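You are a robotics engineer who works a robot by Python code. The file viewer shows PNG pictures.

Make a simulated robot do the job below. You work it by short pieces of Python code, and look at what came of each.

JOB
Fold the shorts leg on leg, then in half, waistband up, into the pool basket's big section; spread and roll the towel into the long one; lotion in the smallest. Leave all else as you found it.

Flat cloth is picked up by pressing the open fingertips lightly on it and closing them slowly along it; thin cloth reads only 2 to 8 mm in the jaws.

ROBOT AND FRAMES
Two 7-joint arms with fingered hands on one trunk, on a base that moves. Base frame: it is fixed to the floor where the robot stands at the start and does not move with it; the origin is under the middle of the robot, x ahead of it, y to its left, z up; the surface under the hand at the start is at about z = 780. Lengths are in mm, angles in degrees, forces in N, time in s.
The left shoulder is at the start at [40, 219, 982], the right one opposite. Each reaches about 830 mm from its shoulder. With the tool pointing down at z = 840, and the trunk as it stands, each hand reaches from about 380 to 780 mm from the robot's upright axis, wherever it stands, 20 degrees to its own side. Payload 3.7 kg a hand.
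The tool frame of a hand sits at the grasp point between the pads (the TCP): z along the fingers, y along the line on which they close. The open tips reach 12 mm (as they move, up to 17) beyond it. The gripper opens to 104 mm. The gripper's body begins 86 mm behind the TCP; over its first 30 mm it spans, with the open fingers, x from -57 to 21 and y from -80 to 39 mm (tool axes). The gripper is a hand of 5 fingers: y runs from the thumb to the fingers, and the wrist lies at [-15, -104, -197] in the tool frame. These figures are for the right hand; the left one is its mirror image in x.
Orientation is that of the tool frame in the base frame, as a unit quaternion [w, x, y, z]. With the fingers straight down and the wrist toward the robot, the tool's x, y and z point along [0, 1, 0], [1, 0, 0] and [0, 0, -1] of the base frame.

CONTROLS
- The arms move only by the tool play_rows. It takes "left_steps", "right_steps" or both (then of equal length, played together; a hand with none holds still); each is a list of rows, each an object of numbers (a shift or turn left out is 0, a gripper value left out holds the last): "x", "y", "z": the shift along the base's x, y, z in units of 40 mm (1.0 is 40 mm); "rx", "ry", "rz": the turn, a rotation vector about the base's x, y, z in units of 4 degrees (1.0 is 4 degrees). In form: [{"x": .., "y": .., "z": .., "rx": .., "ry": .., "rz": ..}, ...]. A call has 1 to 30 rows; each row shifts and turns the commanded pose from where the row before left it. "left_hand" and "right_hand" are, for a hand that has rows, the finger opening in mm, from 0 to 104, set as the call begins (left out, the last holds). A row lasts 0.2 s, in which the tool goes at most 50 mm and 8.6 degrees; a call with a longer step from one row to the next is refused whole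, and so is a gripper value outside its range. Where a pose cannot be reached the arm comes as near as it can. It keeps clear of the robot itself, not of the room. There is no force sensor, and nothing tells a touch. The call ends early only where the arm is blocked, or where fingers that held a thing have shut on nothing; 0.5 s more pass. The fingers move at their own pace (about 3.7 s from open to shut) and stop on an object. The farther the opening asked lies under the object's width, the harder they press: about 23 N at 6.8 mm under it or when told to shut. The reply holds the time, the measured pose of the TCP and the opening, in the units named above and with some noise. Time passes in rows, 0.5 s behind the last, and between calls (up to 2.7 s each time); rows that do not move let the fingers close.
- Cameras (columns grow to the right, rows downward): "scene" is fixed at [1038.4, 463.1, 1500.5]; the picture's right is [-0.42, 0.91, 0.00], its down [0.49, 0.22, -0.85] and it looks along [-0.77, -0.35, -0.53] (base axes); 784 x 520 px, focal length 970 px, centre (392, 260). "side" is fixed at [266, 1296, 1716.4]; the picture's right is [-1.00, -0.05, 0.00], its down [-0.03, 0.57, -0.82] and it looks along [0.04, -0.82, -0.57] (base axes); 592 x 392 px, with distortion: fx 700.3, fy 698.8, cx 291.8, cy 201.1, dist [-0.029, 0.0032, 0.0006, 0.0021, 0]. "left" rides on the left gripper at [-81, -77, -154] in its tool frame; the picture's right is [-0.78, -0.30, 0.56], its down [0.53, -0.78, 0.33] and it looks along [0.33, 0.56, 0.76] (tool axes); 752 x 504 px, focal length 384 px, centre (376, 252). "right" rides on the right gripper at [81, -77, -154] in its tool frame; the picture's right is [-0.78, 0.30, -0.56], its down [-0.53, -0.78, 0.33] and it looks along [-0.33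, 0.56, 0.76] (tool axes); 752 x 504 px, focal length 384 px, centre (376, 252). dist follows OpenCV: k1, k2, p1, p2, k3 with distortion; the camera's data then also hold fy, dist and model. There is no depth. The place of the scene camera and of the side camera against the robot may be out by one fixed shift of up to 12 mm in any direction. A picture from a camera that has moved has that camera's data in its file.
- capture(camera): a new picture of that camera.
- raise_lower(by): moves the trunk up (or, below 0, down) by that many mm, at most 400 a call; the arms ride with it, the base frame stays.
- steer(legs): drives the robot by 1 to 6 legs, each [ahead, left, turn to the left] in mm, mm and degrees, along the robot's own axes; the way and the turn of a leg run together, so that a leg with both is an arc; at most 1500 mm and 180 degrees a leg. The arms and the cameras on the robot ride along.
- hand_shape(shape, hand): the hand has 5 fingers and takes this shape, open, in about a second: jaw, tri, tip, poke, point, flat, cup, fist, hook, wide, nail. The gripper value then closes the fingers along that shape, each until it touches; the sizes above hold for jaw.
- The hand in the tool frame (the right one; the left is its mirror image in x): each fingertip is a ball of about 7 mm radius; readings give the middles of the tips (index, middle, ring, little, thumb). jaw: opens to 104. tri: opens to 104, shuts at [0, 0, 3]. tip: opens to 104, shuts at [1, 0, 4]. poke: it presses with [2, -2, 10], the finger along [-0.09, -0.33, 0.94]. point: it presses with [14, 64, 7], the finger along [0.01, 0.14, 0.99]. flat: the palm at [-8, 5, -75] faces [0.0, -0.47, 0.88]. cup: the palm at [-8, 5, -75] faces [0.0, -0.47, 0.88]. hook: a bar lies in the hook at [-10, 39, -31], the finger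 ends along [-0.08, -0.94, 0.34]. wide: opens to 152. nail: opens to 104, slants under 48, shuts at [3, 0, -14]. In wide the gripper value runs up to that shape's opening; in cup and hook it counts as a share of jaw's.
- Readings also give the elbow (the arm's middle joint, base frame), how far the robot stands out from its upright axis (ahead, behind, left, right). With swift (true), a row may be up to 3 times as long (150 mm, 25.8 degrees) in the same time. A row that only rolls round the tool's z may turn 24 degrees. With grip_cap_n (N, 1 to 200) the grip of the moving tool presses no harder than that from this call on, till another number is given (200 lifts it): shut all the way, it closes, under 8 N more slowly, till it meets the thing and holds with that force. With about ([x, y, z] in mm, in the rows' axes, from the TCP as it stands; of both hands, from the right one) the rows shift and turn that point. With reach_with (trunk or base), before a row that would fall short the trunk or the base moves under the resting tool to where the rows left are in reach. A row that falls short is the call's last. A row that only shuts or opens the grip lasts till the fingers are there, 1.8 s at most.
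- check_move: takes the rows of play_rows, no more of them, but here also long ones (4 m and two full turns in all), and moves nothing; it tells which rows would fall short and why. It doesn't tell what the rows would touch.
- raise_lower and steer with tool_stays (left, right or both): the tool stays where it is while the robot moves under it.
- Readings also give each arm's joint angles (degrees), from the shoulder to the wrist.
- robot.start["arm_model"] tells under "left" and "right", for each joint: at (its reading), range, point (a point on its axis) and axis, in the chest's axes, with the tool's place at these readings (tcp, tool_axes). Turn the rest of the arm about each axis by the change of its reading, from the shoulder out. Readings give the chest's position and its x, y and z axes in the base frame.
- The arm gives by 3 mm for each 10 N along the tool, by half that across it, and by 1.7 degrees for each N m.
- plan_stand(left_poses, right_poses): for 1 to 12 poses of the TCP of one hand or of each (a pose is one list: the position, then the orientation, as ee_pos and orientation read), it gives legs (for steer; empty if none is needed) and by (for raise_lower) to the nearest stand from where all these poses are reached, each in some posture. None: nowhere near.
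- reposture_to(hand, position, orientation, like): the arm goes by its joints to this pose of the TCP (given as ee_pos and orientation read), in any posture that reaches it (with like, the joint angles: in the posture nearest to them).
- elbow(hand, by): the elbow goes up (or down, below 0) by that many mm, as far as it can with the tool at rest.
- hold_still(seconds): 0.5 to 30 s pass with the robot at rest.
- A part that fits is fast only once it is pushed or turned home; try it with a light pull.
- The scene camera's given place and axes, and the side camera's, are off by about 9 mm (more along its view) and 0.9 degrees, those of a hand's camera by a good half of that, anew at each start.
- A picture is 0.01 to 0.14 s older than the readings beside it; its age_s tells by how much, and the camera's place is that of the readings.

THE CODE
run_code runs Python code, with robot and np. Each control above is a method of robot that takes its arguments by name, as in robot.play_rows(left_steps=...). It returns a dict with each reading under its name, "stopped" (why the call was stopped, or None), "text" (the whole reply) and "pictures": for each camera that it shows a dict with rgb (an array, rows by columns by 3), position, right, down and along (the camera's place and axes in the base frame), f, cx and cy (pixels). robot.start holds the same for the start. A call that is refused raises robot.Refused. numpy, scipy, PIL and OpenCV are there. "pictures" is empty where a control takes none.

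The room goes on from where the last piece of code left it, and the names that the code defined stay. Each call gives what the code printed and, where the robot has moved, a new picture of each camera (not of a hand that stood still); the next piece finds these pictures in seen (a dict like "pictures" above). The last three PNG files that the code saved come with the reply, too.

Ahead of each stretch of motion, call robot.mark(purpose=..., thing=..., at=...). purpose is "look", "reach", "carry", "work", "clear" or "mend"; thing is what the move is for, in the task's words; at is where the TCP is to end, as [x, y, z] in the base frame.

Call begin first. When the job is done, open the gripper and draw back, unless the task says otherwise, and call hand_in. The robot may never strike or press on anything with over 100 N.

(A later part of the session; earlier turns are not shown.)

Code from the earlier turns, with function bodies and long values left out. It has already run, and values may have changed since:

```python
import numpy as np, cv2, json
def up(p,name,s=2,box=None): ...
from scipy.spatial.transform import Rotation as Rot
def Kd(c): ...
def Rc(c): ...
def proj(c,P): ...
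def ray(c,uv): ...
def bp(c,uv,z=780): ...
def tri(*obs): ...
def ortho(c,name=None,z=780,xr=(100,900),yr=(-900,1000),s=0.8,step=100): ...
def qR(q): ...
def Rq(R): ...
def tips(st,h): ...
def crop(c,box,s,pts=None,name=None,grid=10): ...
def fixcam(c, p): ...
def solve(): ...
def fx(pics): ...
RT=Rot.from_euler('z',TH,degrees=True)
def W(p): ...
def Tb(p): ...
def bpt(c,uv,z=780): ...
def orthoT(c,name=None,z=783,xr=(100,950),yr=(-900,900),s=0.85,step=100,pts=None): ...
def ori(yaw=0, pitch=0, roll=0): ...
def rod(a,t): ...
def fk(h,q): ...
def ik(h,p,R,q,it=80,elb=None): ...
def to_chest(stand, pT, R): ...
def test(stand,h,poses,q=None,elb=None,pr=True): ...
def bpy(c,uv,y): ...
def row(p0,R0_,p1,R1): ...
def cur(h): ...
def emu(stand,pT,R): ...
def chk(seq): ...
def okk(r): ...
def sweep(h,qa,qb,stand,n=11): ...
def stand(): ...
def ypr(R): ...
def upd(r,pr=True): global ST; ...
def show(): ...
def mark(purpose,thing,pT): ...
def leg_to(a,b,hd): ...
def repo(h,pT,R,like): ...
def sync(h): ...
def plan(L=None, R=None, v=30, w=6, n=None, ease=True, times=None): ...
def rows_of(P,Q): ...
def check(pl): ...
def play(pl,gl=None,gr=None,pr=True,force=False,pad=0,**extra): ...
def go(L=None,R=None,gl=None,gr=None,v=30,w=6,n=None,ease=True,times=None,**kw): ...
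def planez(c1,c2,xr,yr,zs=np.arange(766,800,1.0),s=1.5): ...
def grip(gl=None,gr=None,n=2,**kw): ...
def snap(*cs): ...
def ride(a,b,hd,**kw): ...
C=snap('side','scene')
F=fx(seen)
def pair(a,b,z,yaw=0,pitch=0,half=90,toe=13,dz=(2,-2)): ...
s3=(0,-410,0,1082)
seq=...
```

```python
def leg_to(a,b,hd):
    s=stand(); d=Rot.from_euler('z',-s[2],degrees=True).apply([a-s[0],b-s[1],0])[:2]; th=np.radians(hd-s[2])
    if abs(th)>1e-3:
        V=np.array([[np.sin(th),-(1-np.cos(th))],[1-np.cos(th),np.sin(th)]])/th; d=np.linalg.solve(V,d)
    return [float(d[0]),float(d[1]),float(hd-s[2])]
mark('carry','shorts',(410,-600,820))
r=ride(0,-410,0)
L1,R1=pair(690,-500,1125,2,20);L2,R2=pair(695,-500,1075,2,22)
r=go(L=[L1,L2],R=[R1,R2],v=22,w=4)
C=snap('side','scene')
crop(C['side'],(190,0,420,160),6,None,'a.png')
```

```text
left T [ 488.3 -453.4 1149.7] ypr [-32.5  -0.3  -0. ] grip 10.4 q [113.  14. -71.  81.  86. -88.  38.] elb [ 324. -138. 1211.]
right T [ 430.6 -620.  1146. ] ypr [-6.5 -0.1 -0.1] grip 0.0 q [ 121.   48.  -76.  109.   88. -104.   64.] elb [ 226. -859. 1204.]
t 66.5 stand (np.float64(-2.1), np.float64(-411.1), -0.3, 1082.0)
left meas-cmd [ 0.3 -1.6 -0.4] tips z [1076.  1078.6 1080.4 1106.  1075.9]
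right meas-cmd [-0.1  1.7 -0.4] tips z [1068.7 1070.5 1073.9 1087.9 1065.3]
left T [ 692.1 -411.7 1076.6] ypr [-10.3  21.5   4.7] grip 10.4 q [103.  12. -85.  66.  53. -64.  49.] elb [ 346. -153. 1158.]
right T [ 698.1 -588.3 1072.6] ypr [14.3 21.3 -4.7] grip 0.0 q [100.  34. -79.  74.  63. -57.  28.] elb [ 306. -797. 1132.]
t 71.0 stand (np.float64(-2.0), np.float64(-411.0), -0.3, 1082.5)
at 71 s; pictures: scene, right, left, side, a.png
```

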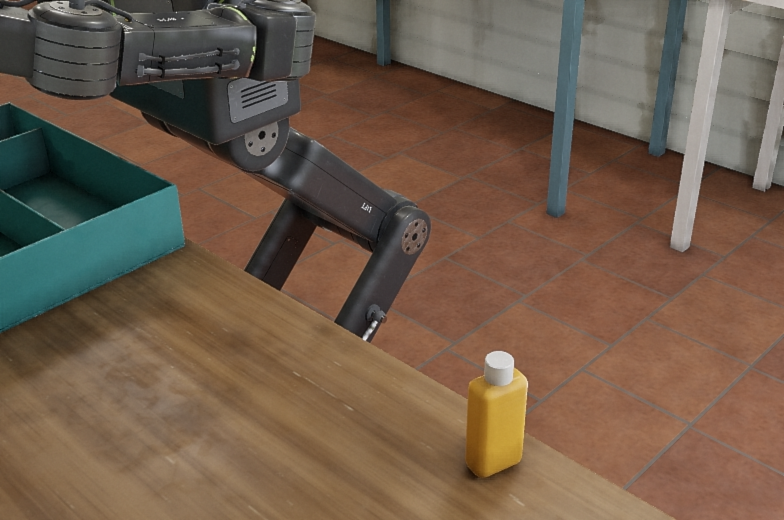

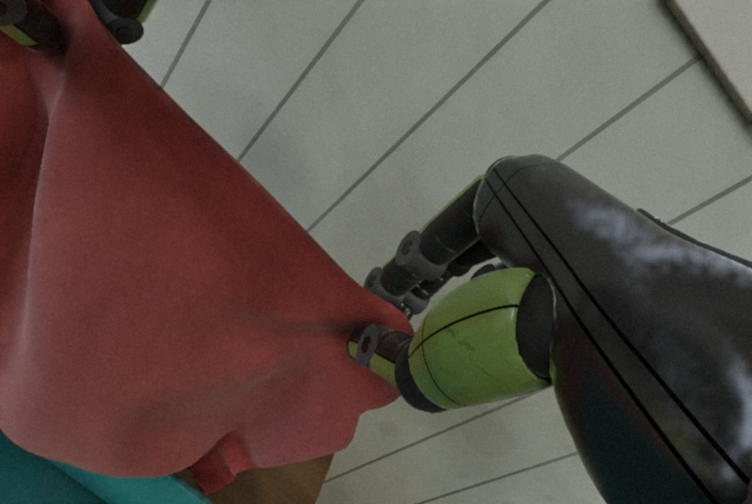

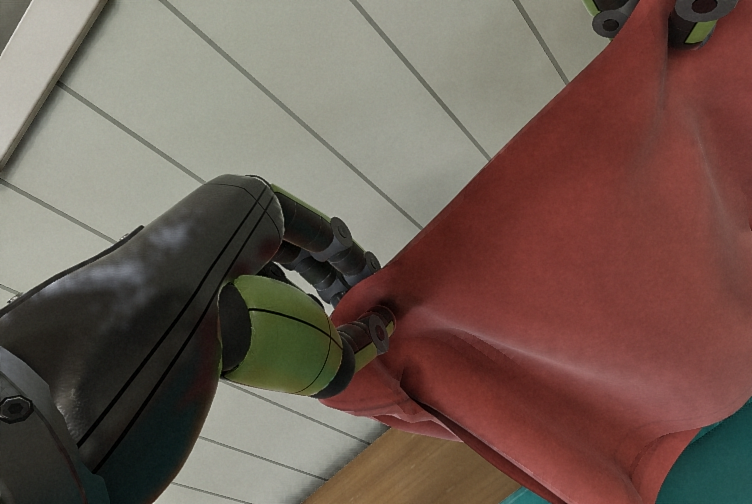

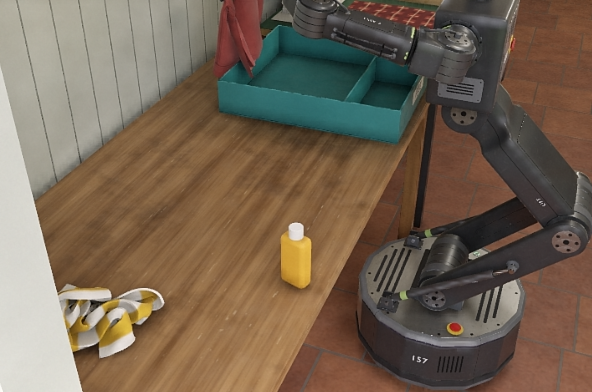

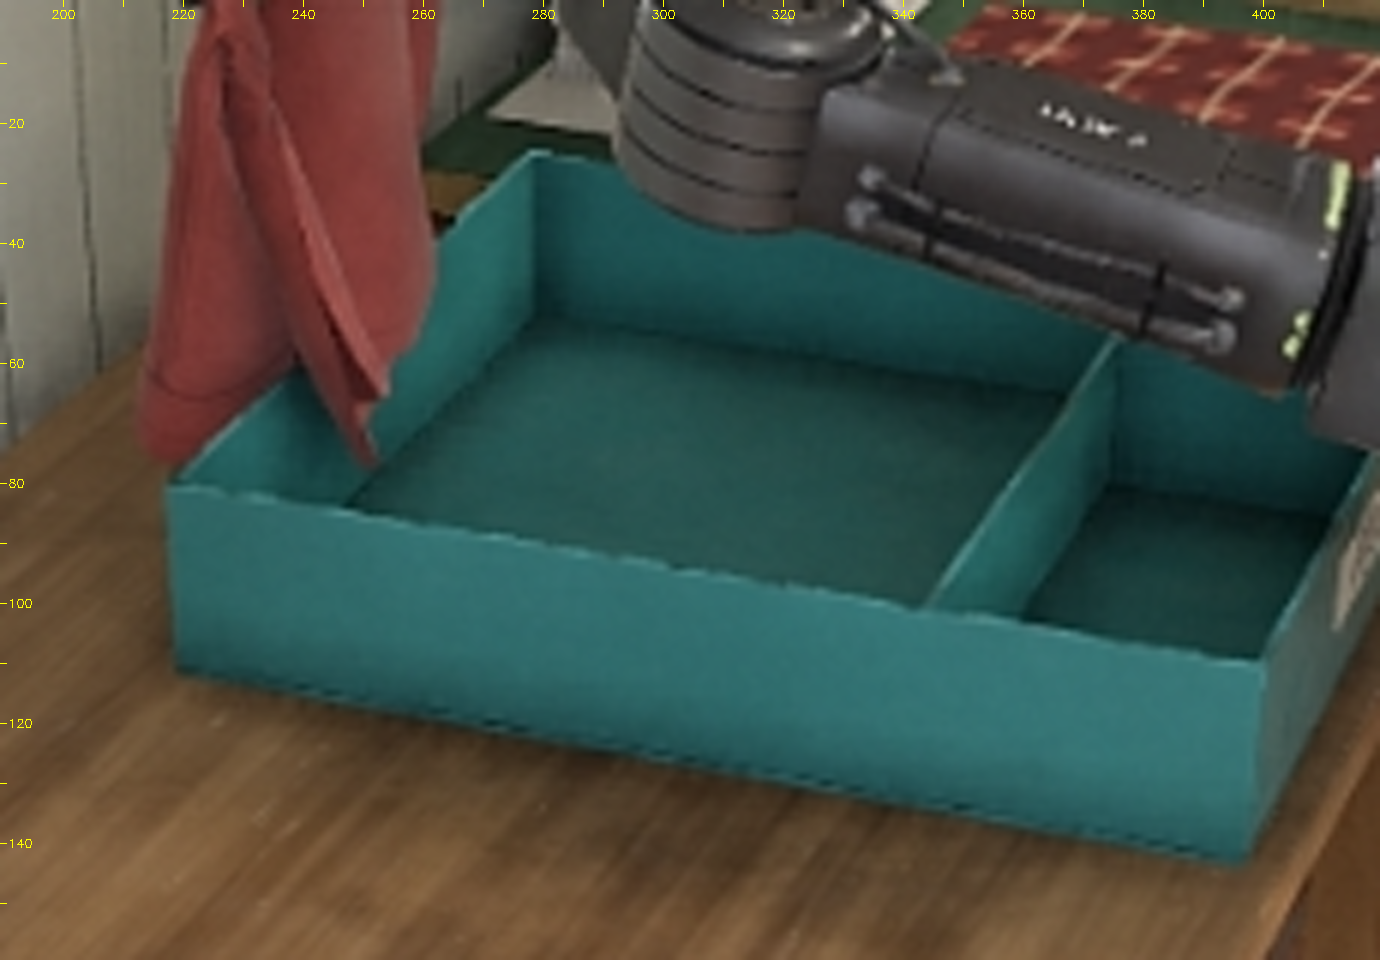

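```python
ways=[pair(702,-502,1022,2,24),pair(630,-504,1010,2,24),pair(545,-507,994,2,24),pair(470,-509,945,2,22)]
r=go(L=[w[0] for w in ways],R=[w[1] for w in ways],v=20,w=4)
C=snap('side','scene')
crop(C['side'],(190,0,420,160),6,None,'a.png')
```

```text
left meas-cmd [ 0.4 -1.7  0.5] tips z [947.  949.5 951.3 977.1 946.8]
right meas-cmd [-0.9  2.2  0. ] tips z [939.9 940.9 944.4 958.3 935.6]
left T [ 467.3 -420.8  947.5] ypr [-10.4  21.9   4.6] grip 10.4 q [ 94.  22. -92. 124.  34. -93.  89.] elb [ 341.  -95. 1104.]
right T [ 472.2 -596.8  943. ] ypr [14.3 21.6 -4.9] grip 0.0 q [ 86.  64. -83. 135.  37. -67.  65.] elb [ 194. -910. 1072.]
t 75.8 stand (np.float64(-2.1), np.float64(-411.1), -0.3, 1081.1)
at 76 s; pictures: scene, right, left, side, a.png
```

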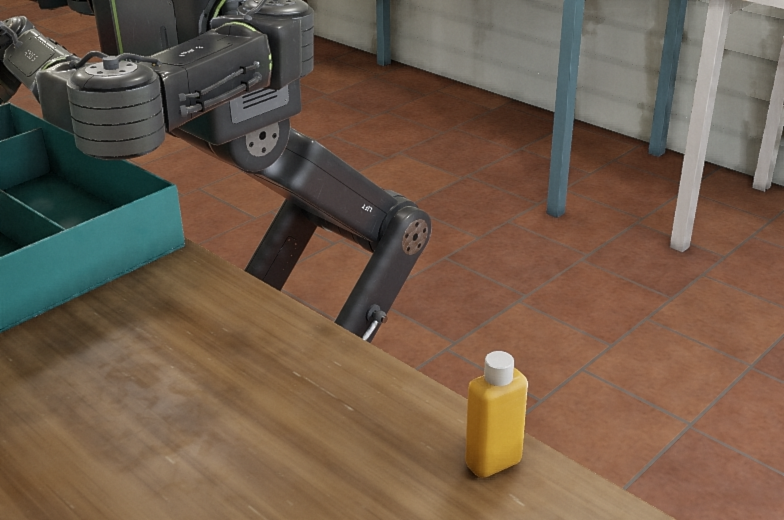

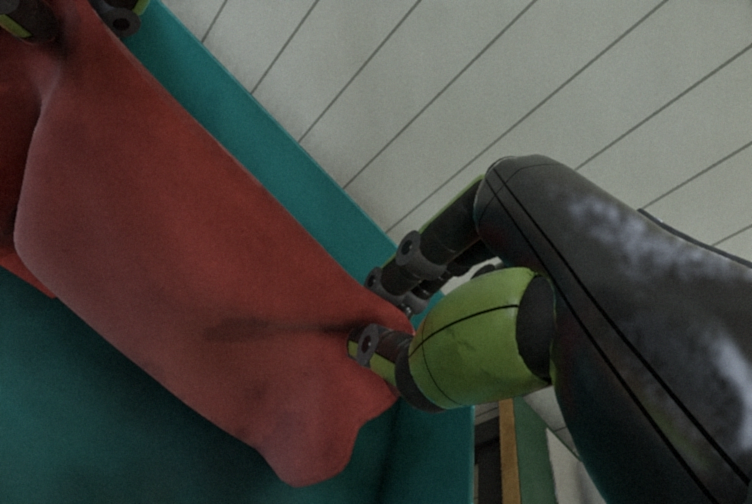

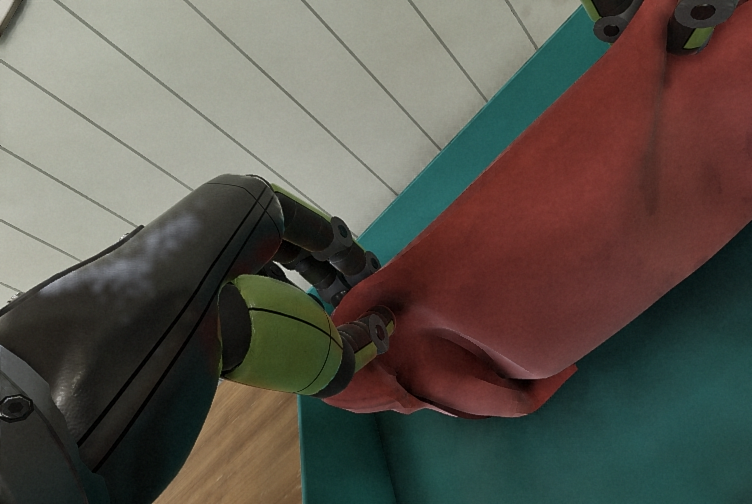

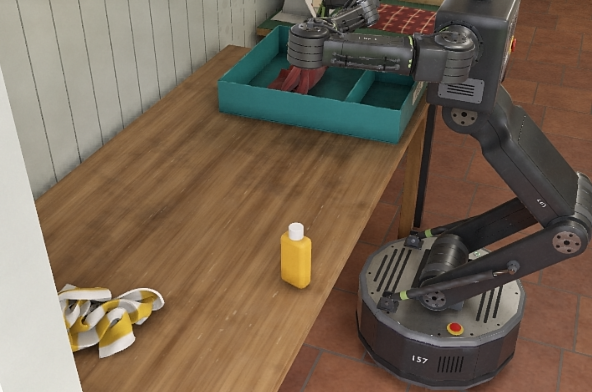

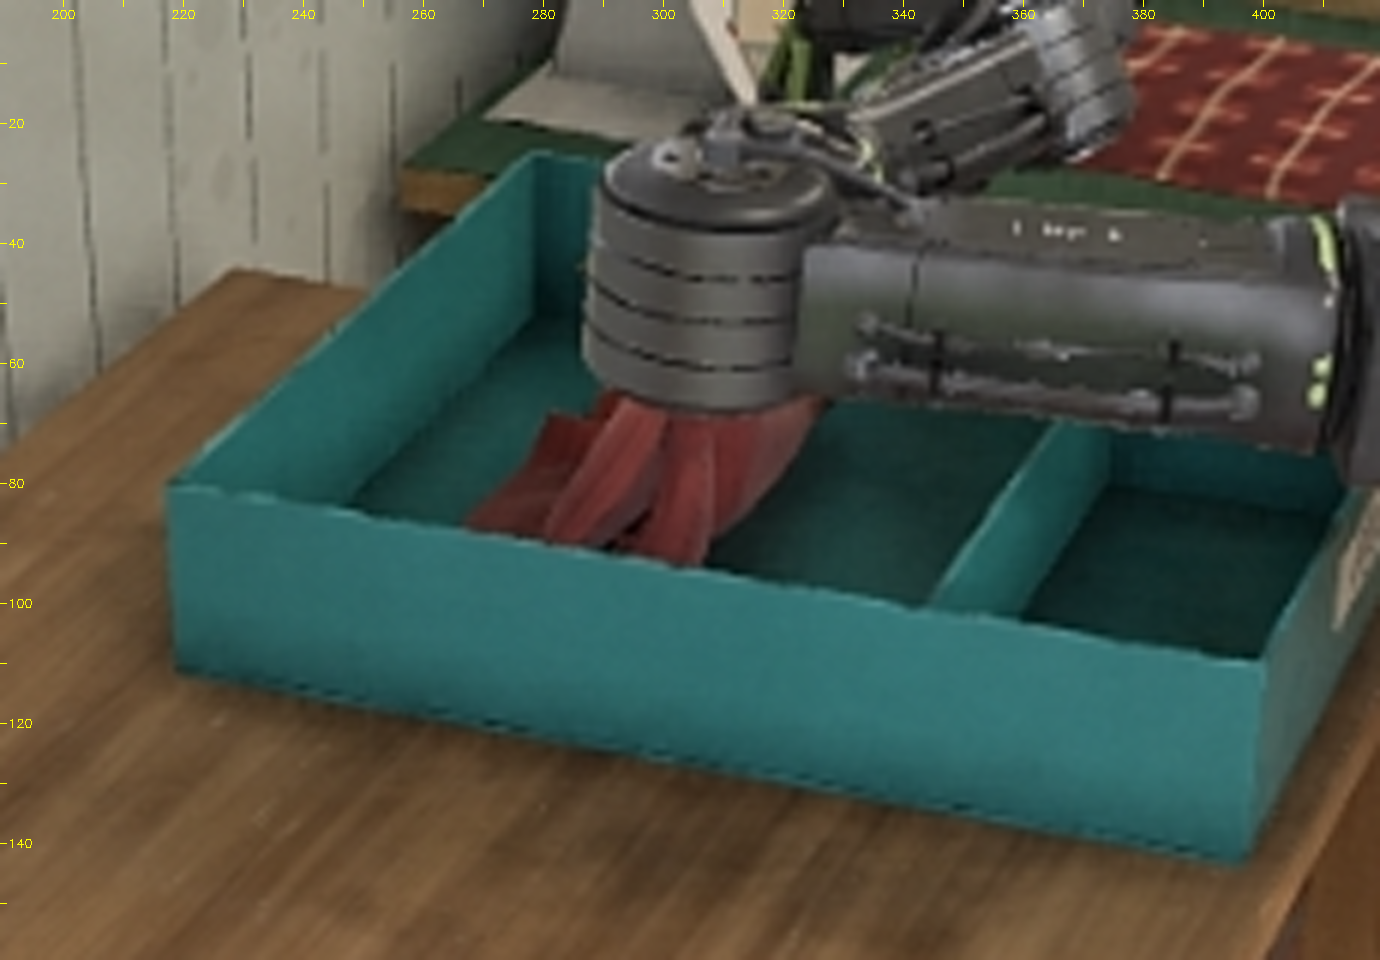

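```python
F=fx(seen)
print('left cam hem corner',bpt(F['left'],(576,367),786),bpt(F['left'],(530,413),786))
print('right cam',bpt(F['right'],(55,296),786),bpt(F['right'],(295,486),786),bpt(F['right'],(350,460),786))
print('side waist',bpt(F['side'],(281,69),792),bpt(F['side'],(267,87),788))
print('basket from right cam: far-right floor corner',bpt(F['right'],(398,410),784),'top',bpt(F['right'],(474,408),880),'left cam far-left floor',bpt(F['left'],(378,420),784),'top',bpt(F['left'],(300,400),880))
print('side: near-left top',bpt(F['side'],(399.5,109.5),880),'bottom',bpt(F['side'],(397,142.5),780))
up(F['left'],'a.png',2);up(F['right'],'b.png',2)
```

```text
left cam hem corner [ 484.5 -472.2  786. ] [ 478.4 -426.5  786. ]
right cam [ 472.3 -469.7  786. ] [ 479.4 -668.5  786. ] [ 524.3 -704.4  786. ]
side waist [ 618.9 -603.7  792. ] [ 611.4 -474.3  788. ]
basket from right cam: far-right floor corner [ 606.2 -740.5  784. ] top [ 568.3 -742.7  880. ] left cam far-left floor [ 564.2 -296.2  784. ] top [ 547.7 -292.5  880. ]
side: near-left top [ 166.  -301.4  880. ] bottom [ 164.9 -306.5  780. ]
at 76 s; pictures: a.png, b.png
```

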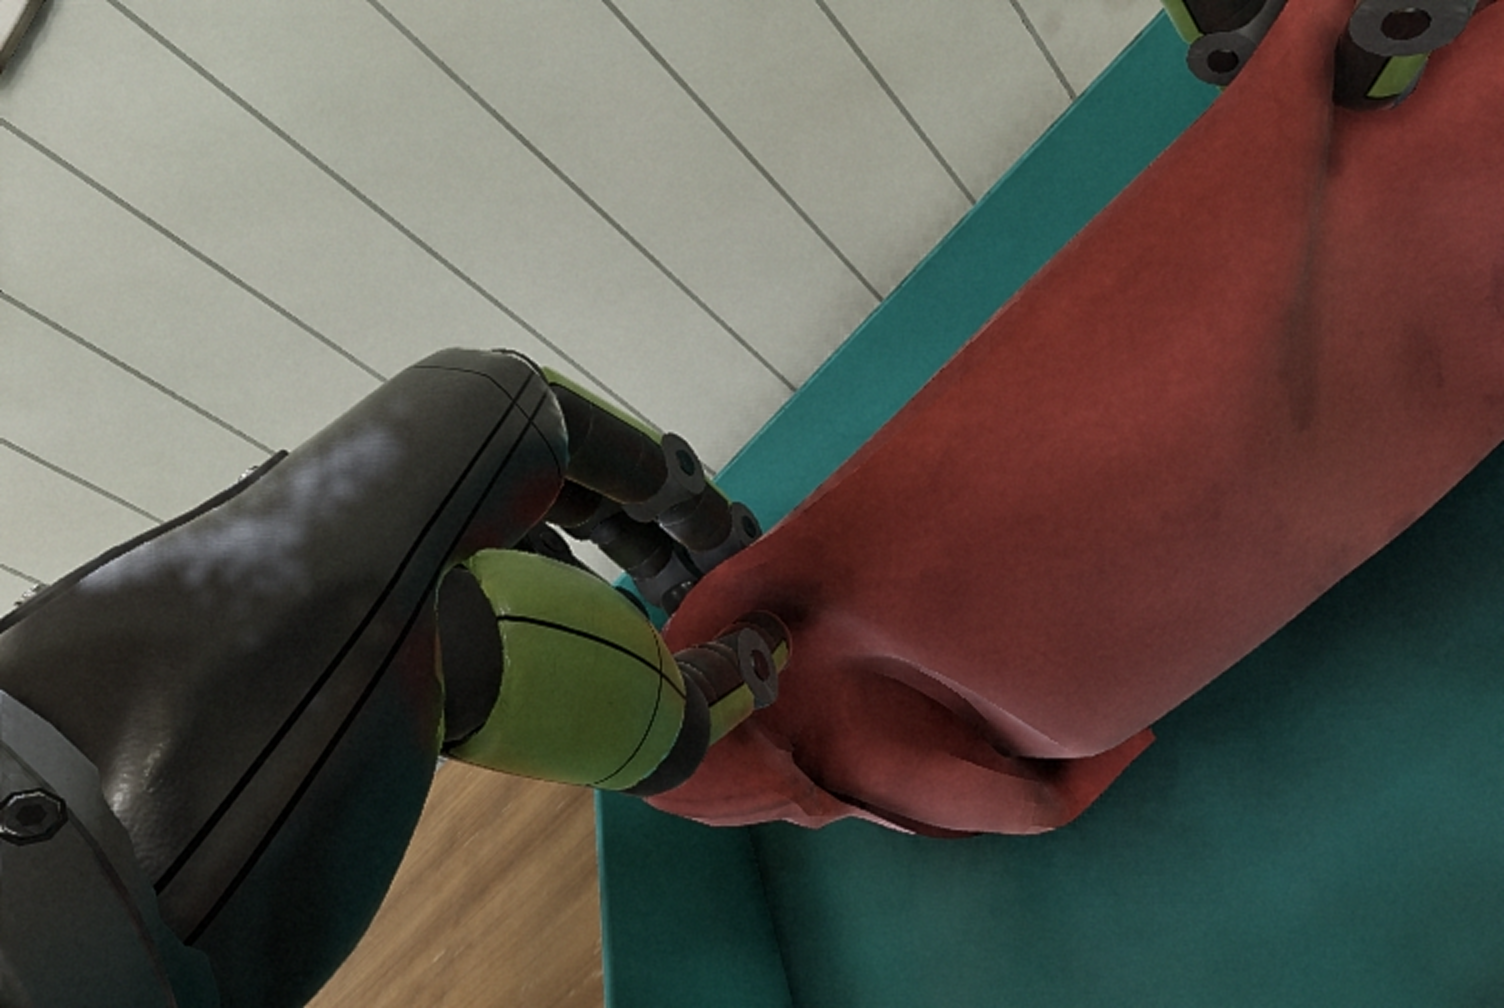

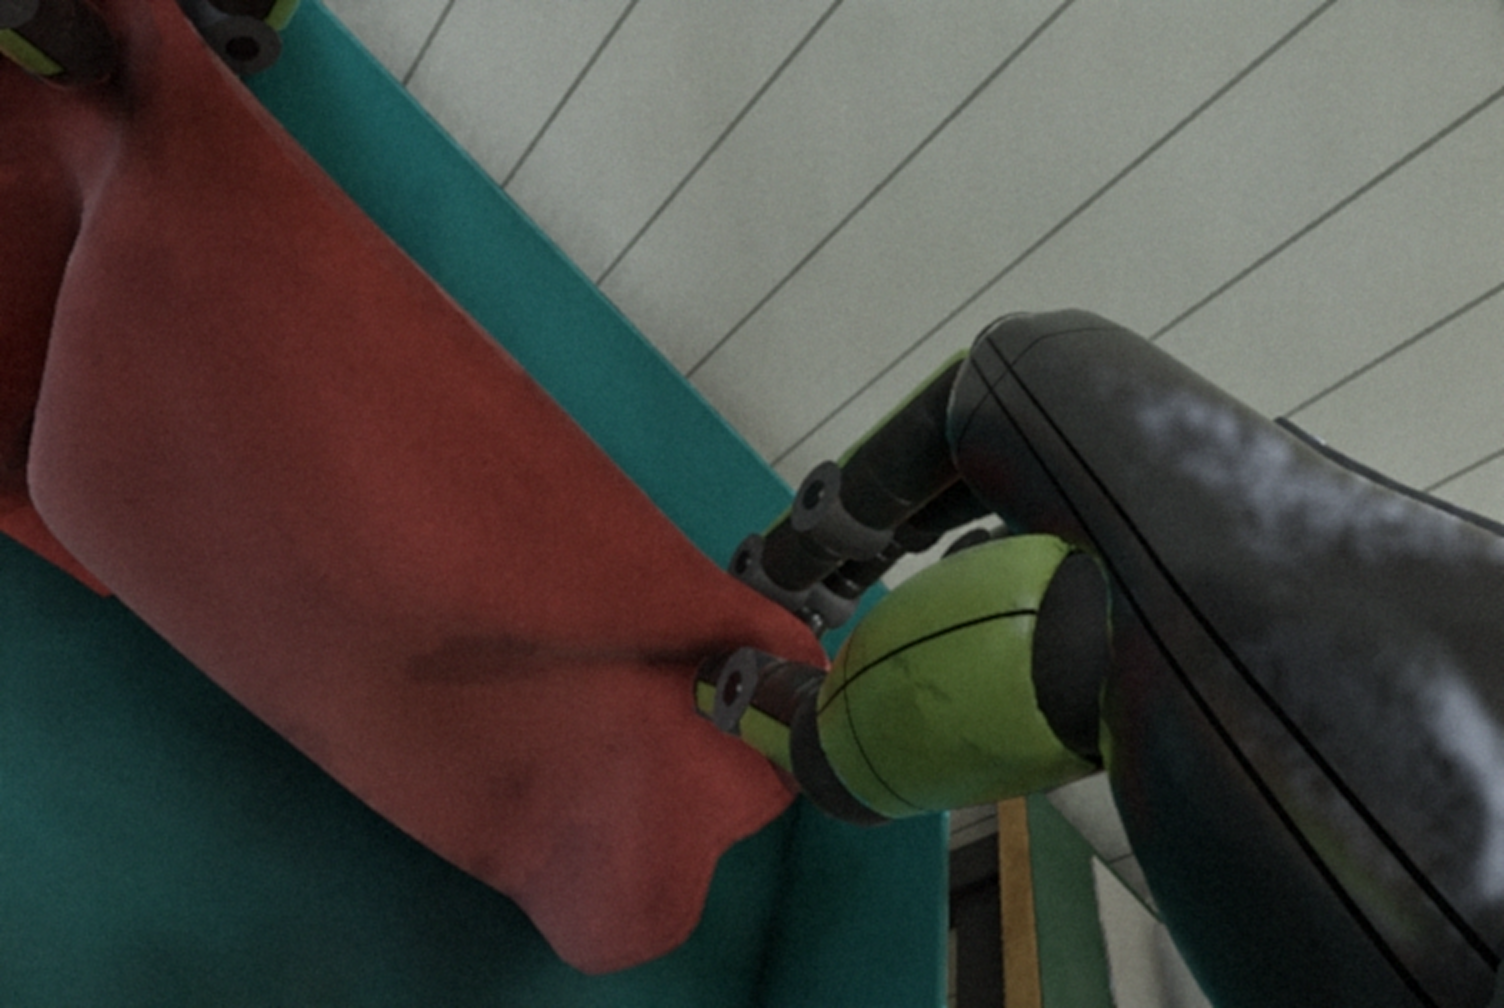

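```python
mark('mend','shorts',(775,-590,1065))
ways=[pair(520,-507,1060,2,24),pair(660,-503,1150,2,32),pair(785,-500,1135,2,38),pair(780,-500,1075,2,38)]
pl=plan(L=[w[0] for w in ways],R=[w[1] for w in ways],v=26,w=4)
r=play(pl)
C=snap('side','scene')
crop(C['side'],(170,0,400,160),6,None,'a.png')
```

```text
left meas-cmd [-0.1 -1.4 -0.7] tips z [1079.4 1082.3 1083.5 1115.8 1075.2]
right meas-cmd [-0.7  1.3 -1.1] tips z [1070.4 1070.  1075.  1088.2 1062.1]
left T [ 776.8 -411.4 1076.3] ypr [-8.4 37.4  7.9] grip 10.0 q [ 98.   6. -86.  50.  35. -46.  52.] elb [ 355. -188. 1128.]
right T [ 782.5 -588.6 1071.9] ypr [12.1 37.2 -8. ] grip 0.0 q [ 94.  27. -78.  59.  49. -36.  29.] elb [ 326. -763. 1105.]
t 81.2 stand (np.float64(-2.0), np.float64(-411.0), -0.3, 1081.0)
at 81 s; pictures: scene, right, left, side, a.png
```

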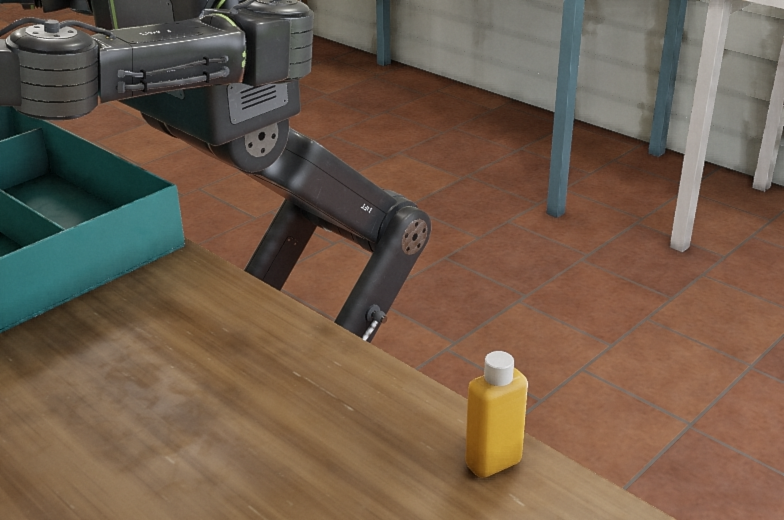

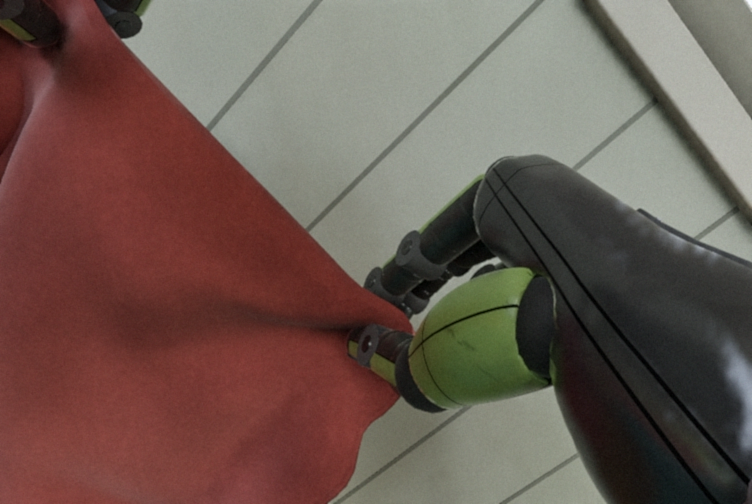

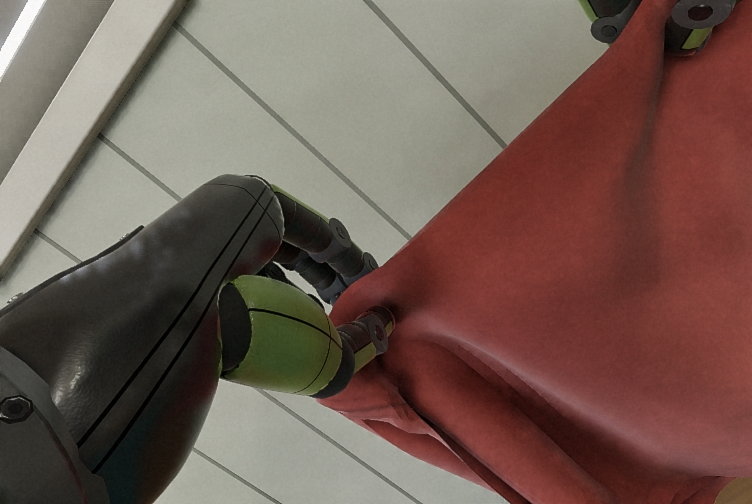

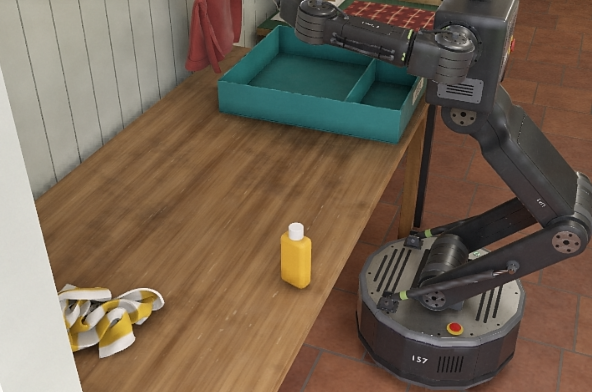

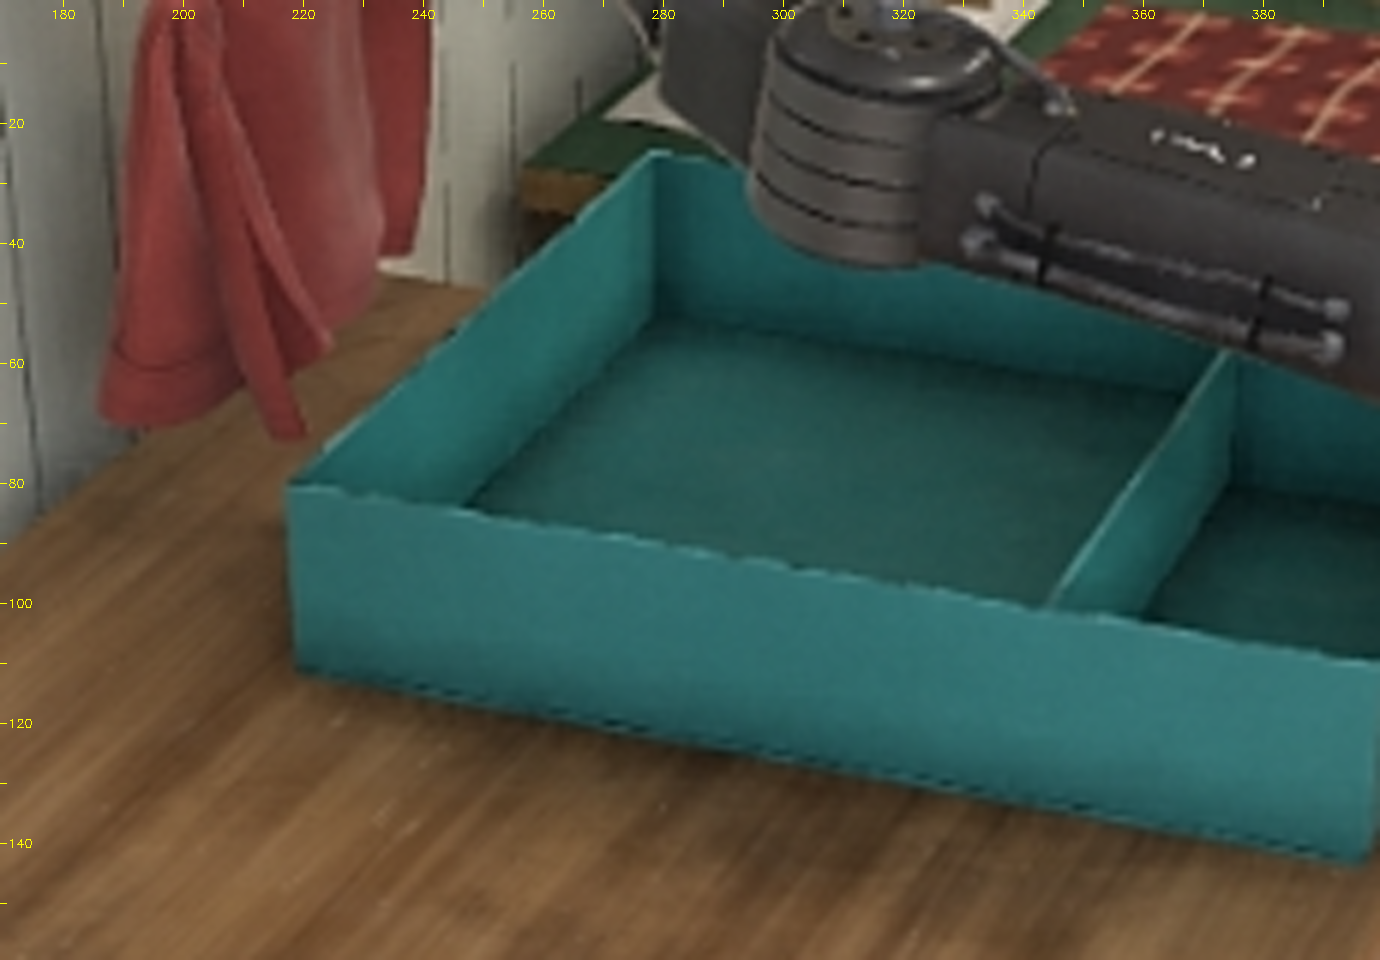

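```python
mark('carry','shorts',(410,-600,820))
ways=[pair(735,-501,1035,2,38),pair(660,-503,1008,2,38),pair(588,-505,958,2,36),pair(535,-507,892,2,32),pair(497,-508,856,2,28)]
r=go(L=[w[0] for w in ways],R=[w[1] for w in ways],v=20,w=4)
C=snap('side','scene')
crop(C['side'],(190,0,420,160),6,None,'a.png')
```

```text
left meas-cmd [-0.3 -1.3  0.3] tips z [859.3 861.9 863.5 892.1 857.6]
right meas-cmd [-0.7  2.2  0.3] tips z [851.9 852.1 856.1 869.8 845.9]
left T [ 493.5 -419.4  858.3] ypr [-9.6 27.9  6. ] grip 10.0 q [ 78.  22. -98. 119.   9. -89.  89.] elb [ 334.  -94. 1018.]
right T [ 499.5 -595.7  854.3] ypr [13.8 27.7 -5.6] grip 0.0 q [ 62.  61. -80. 129.   8. -58.  71.] elb [ 188. -903. 1005.]
t 86.9 stand (np.float64(-2.1), np.float64(-411.1), -0.3, 1082.2)
at 87 s; pictures: scene, right, left, side, a.png
```

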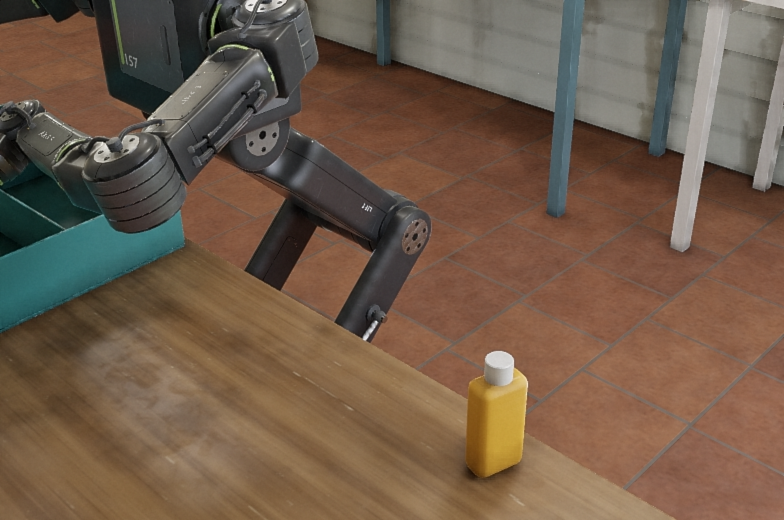

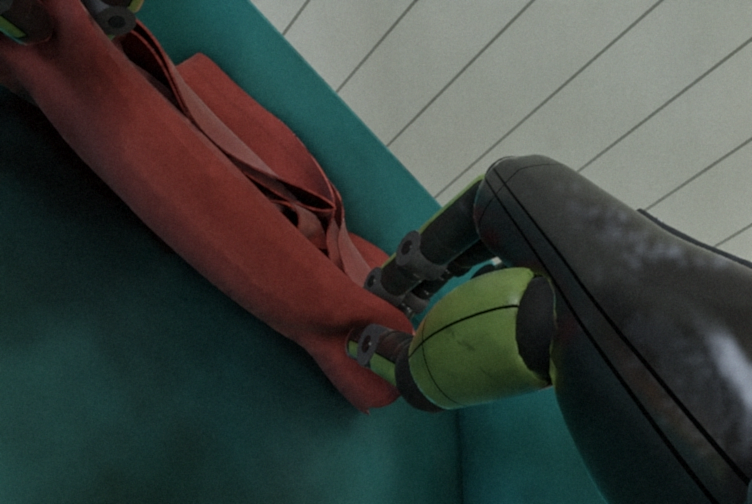

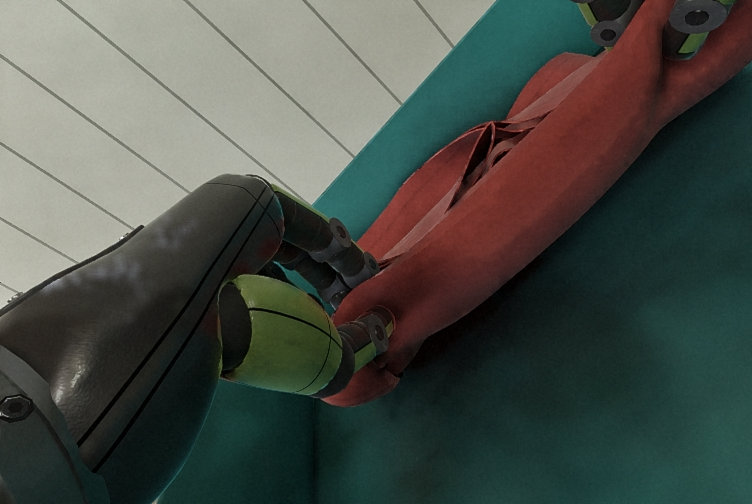

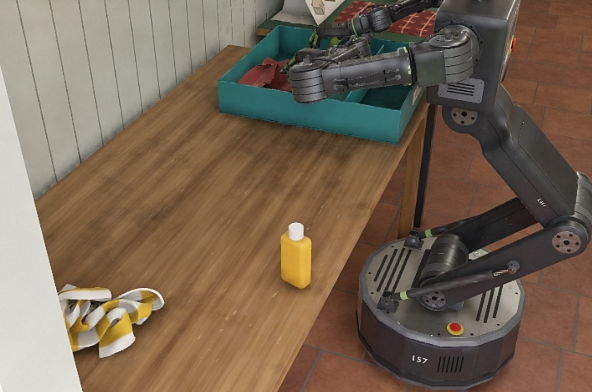

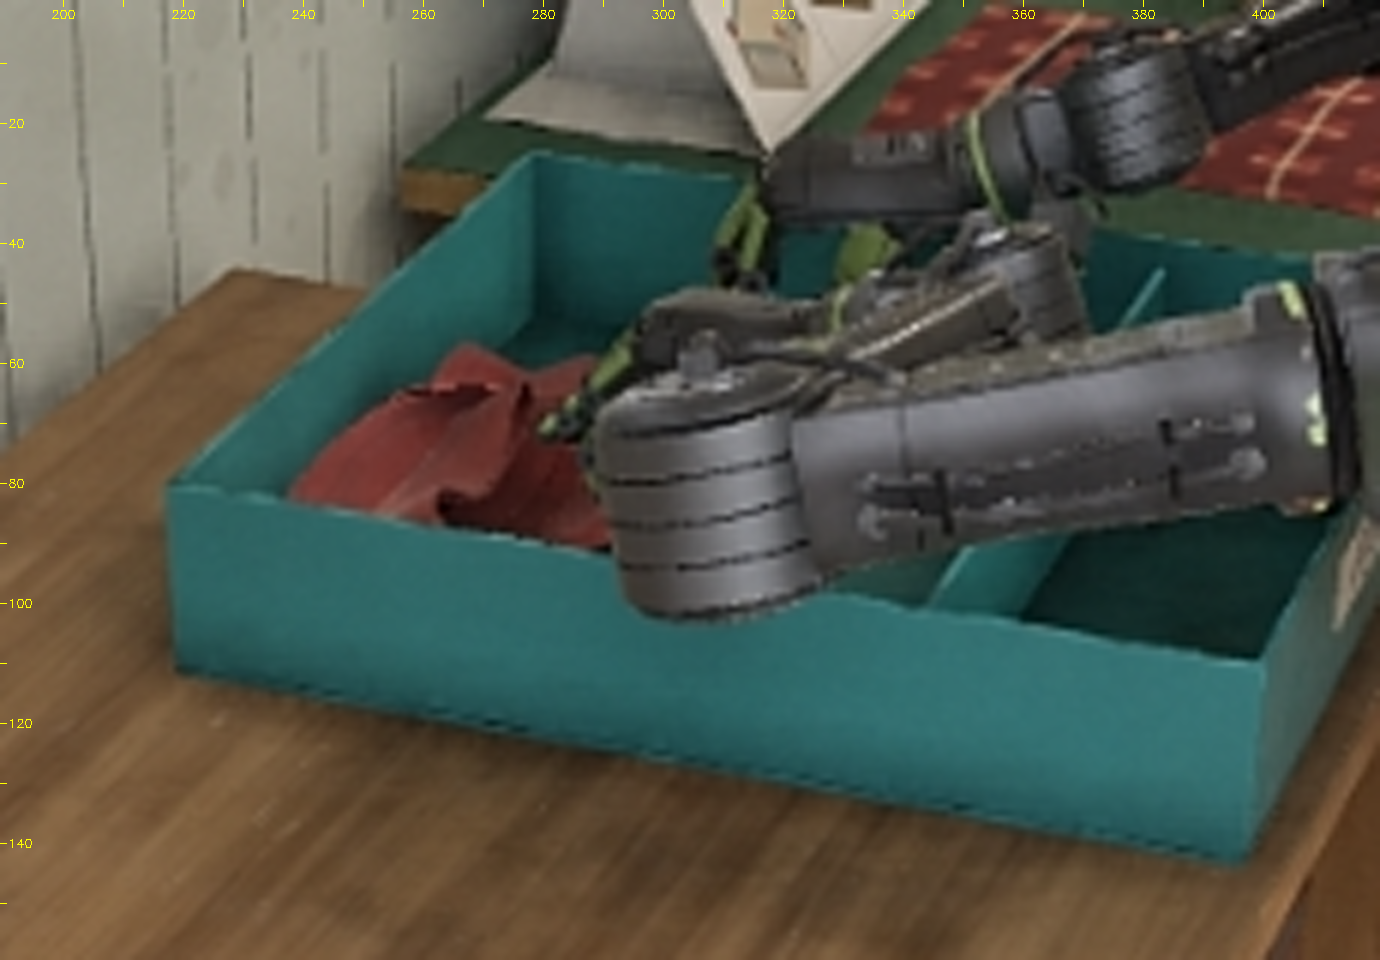

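```python
ways=[pair(450,-509,845,2,20),pair(405,-510,828,2,8)]
r=go(L=[w[0] for w in ways],R=[w[1] for w in ways],v=15,w=4)
C=snap('side','scene')
crop(C['side'],(190,0,420,160),6,None,'a.png')
```

```text
left meas-cmd [ 0.  -1.3  0.5] tips z [827.  828.7 831.3 849.7 829.6]
right meas-cmd [-0.8  2.2 -0.3] tips z [821.4 821.2 825.3 838.9 820.9]
left T [ 401.9 -421.3  830.5] ypr [-11.    8.3   2. ] grip 9.6 q [ 74.  22. -91. 127.  29. -97.  89.] elb [ 331.  -99. 1000.]
right T [ 407.3 -597.8  825.7] ypr [15.1  8.1 -1.4] grip 0.0 q [ 64.  65. -80. 138.  32. -68.  65.] elb [ 175. -914. 1019.]
t 89.9 stand (np.float64(-2.1), np.float64(-411.1), -0.3, 1082.7)
at 90 s; pictures: scene, right, left, side, a.png
```

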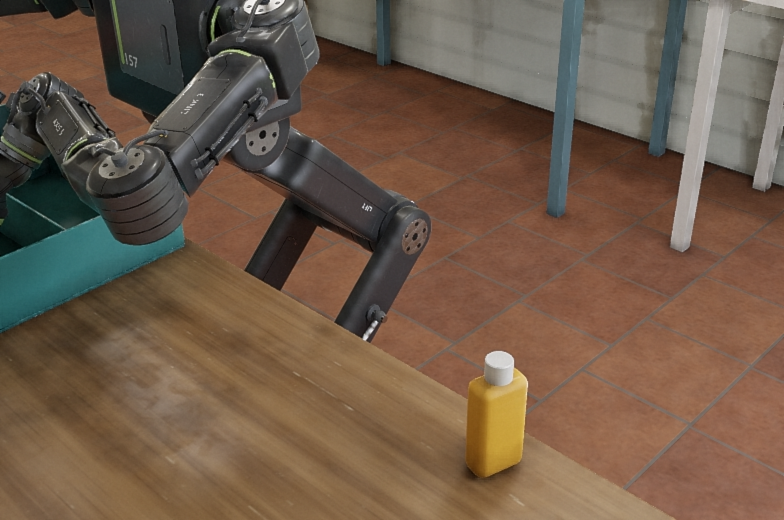

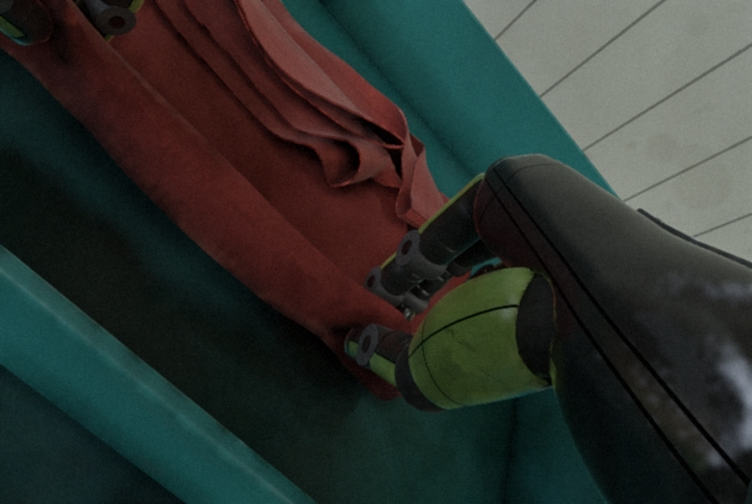

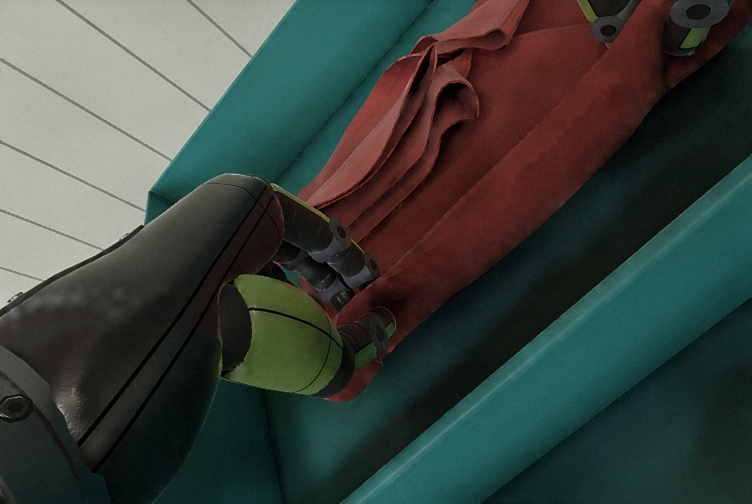

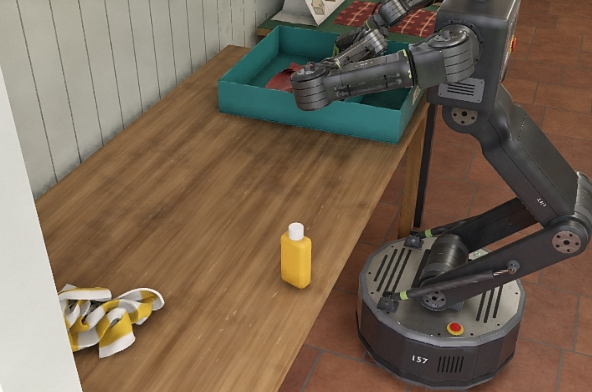

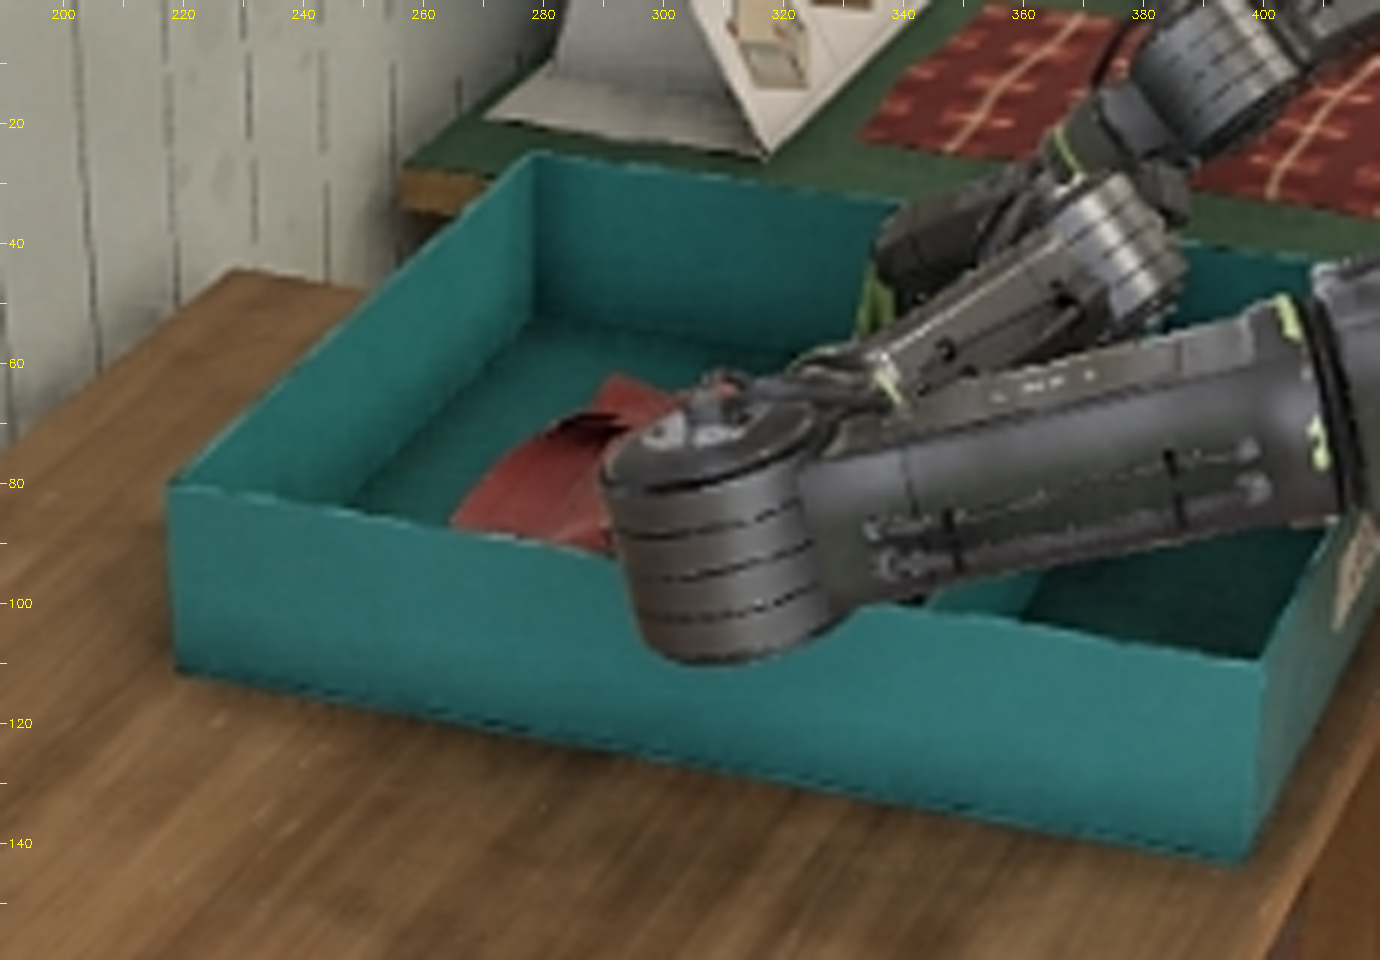

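```python
mark('mend','shorts',(550,-600,965))
ways=[pair(455,-509,890,2,14),pair(515,-508,940,2,20),pair(548,-508,968,2,22)]
r=go(L=[w[0] for w in ways],R=[w[1] for w in ways],v=18,w=4)
C=snap('side','scene')
crop(C['side'],(190,0,420,160),6,None,'a.png')
```

```text
left meas-cmd [-1.3 -1.2 -0.6] tips z [968.9 971.1 973.3 999.  968. ]
right meas-cmd [-0.9  2.  -0.6] tips z [962.3 962.4 966.6 980.5 958. ]
left T [ 543.5 -419.3  969.4] ypr [-10.3  21.5   5. ] grip 9.6 q [ 90.  22. -83. 109.  34. -85.  73.] elb [ 342.  -96. 1081.]
right T [ 550.2 -595.9  965.4] ypr [14.1 21.6 -4.5] grip 0.0 q [ 82.  55. -74. 118.  43. -64.  52.] elb [ 232. -885. 1059.]
t 93.4 stand (np.float64(-2.1), np.float64(-411.1), -0.3, 1079.4)
at 94 s; pictures: scene, right, left, side, a.png
```

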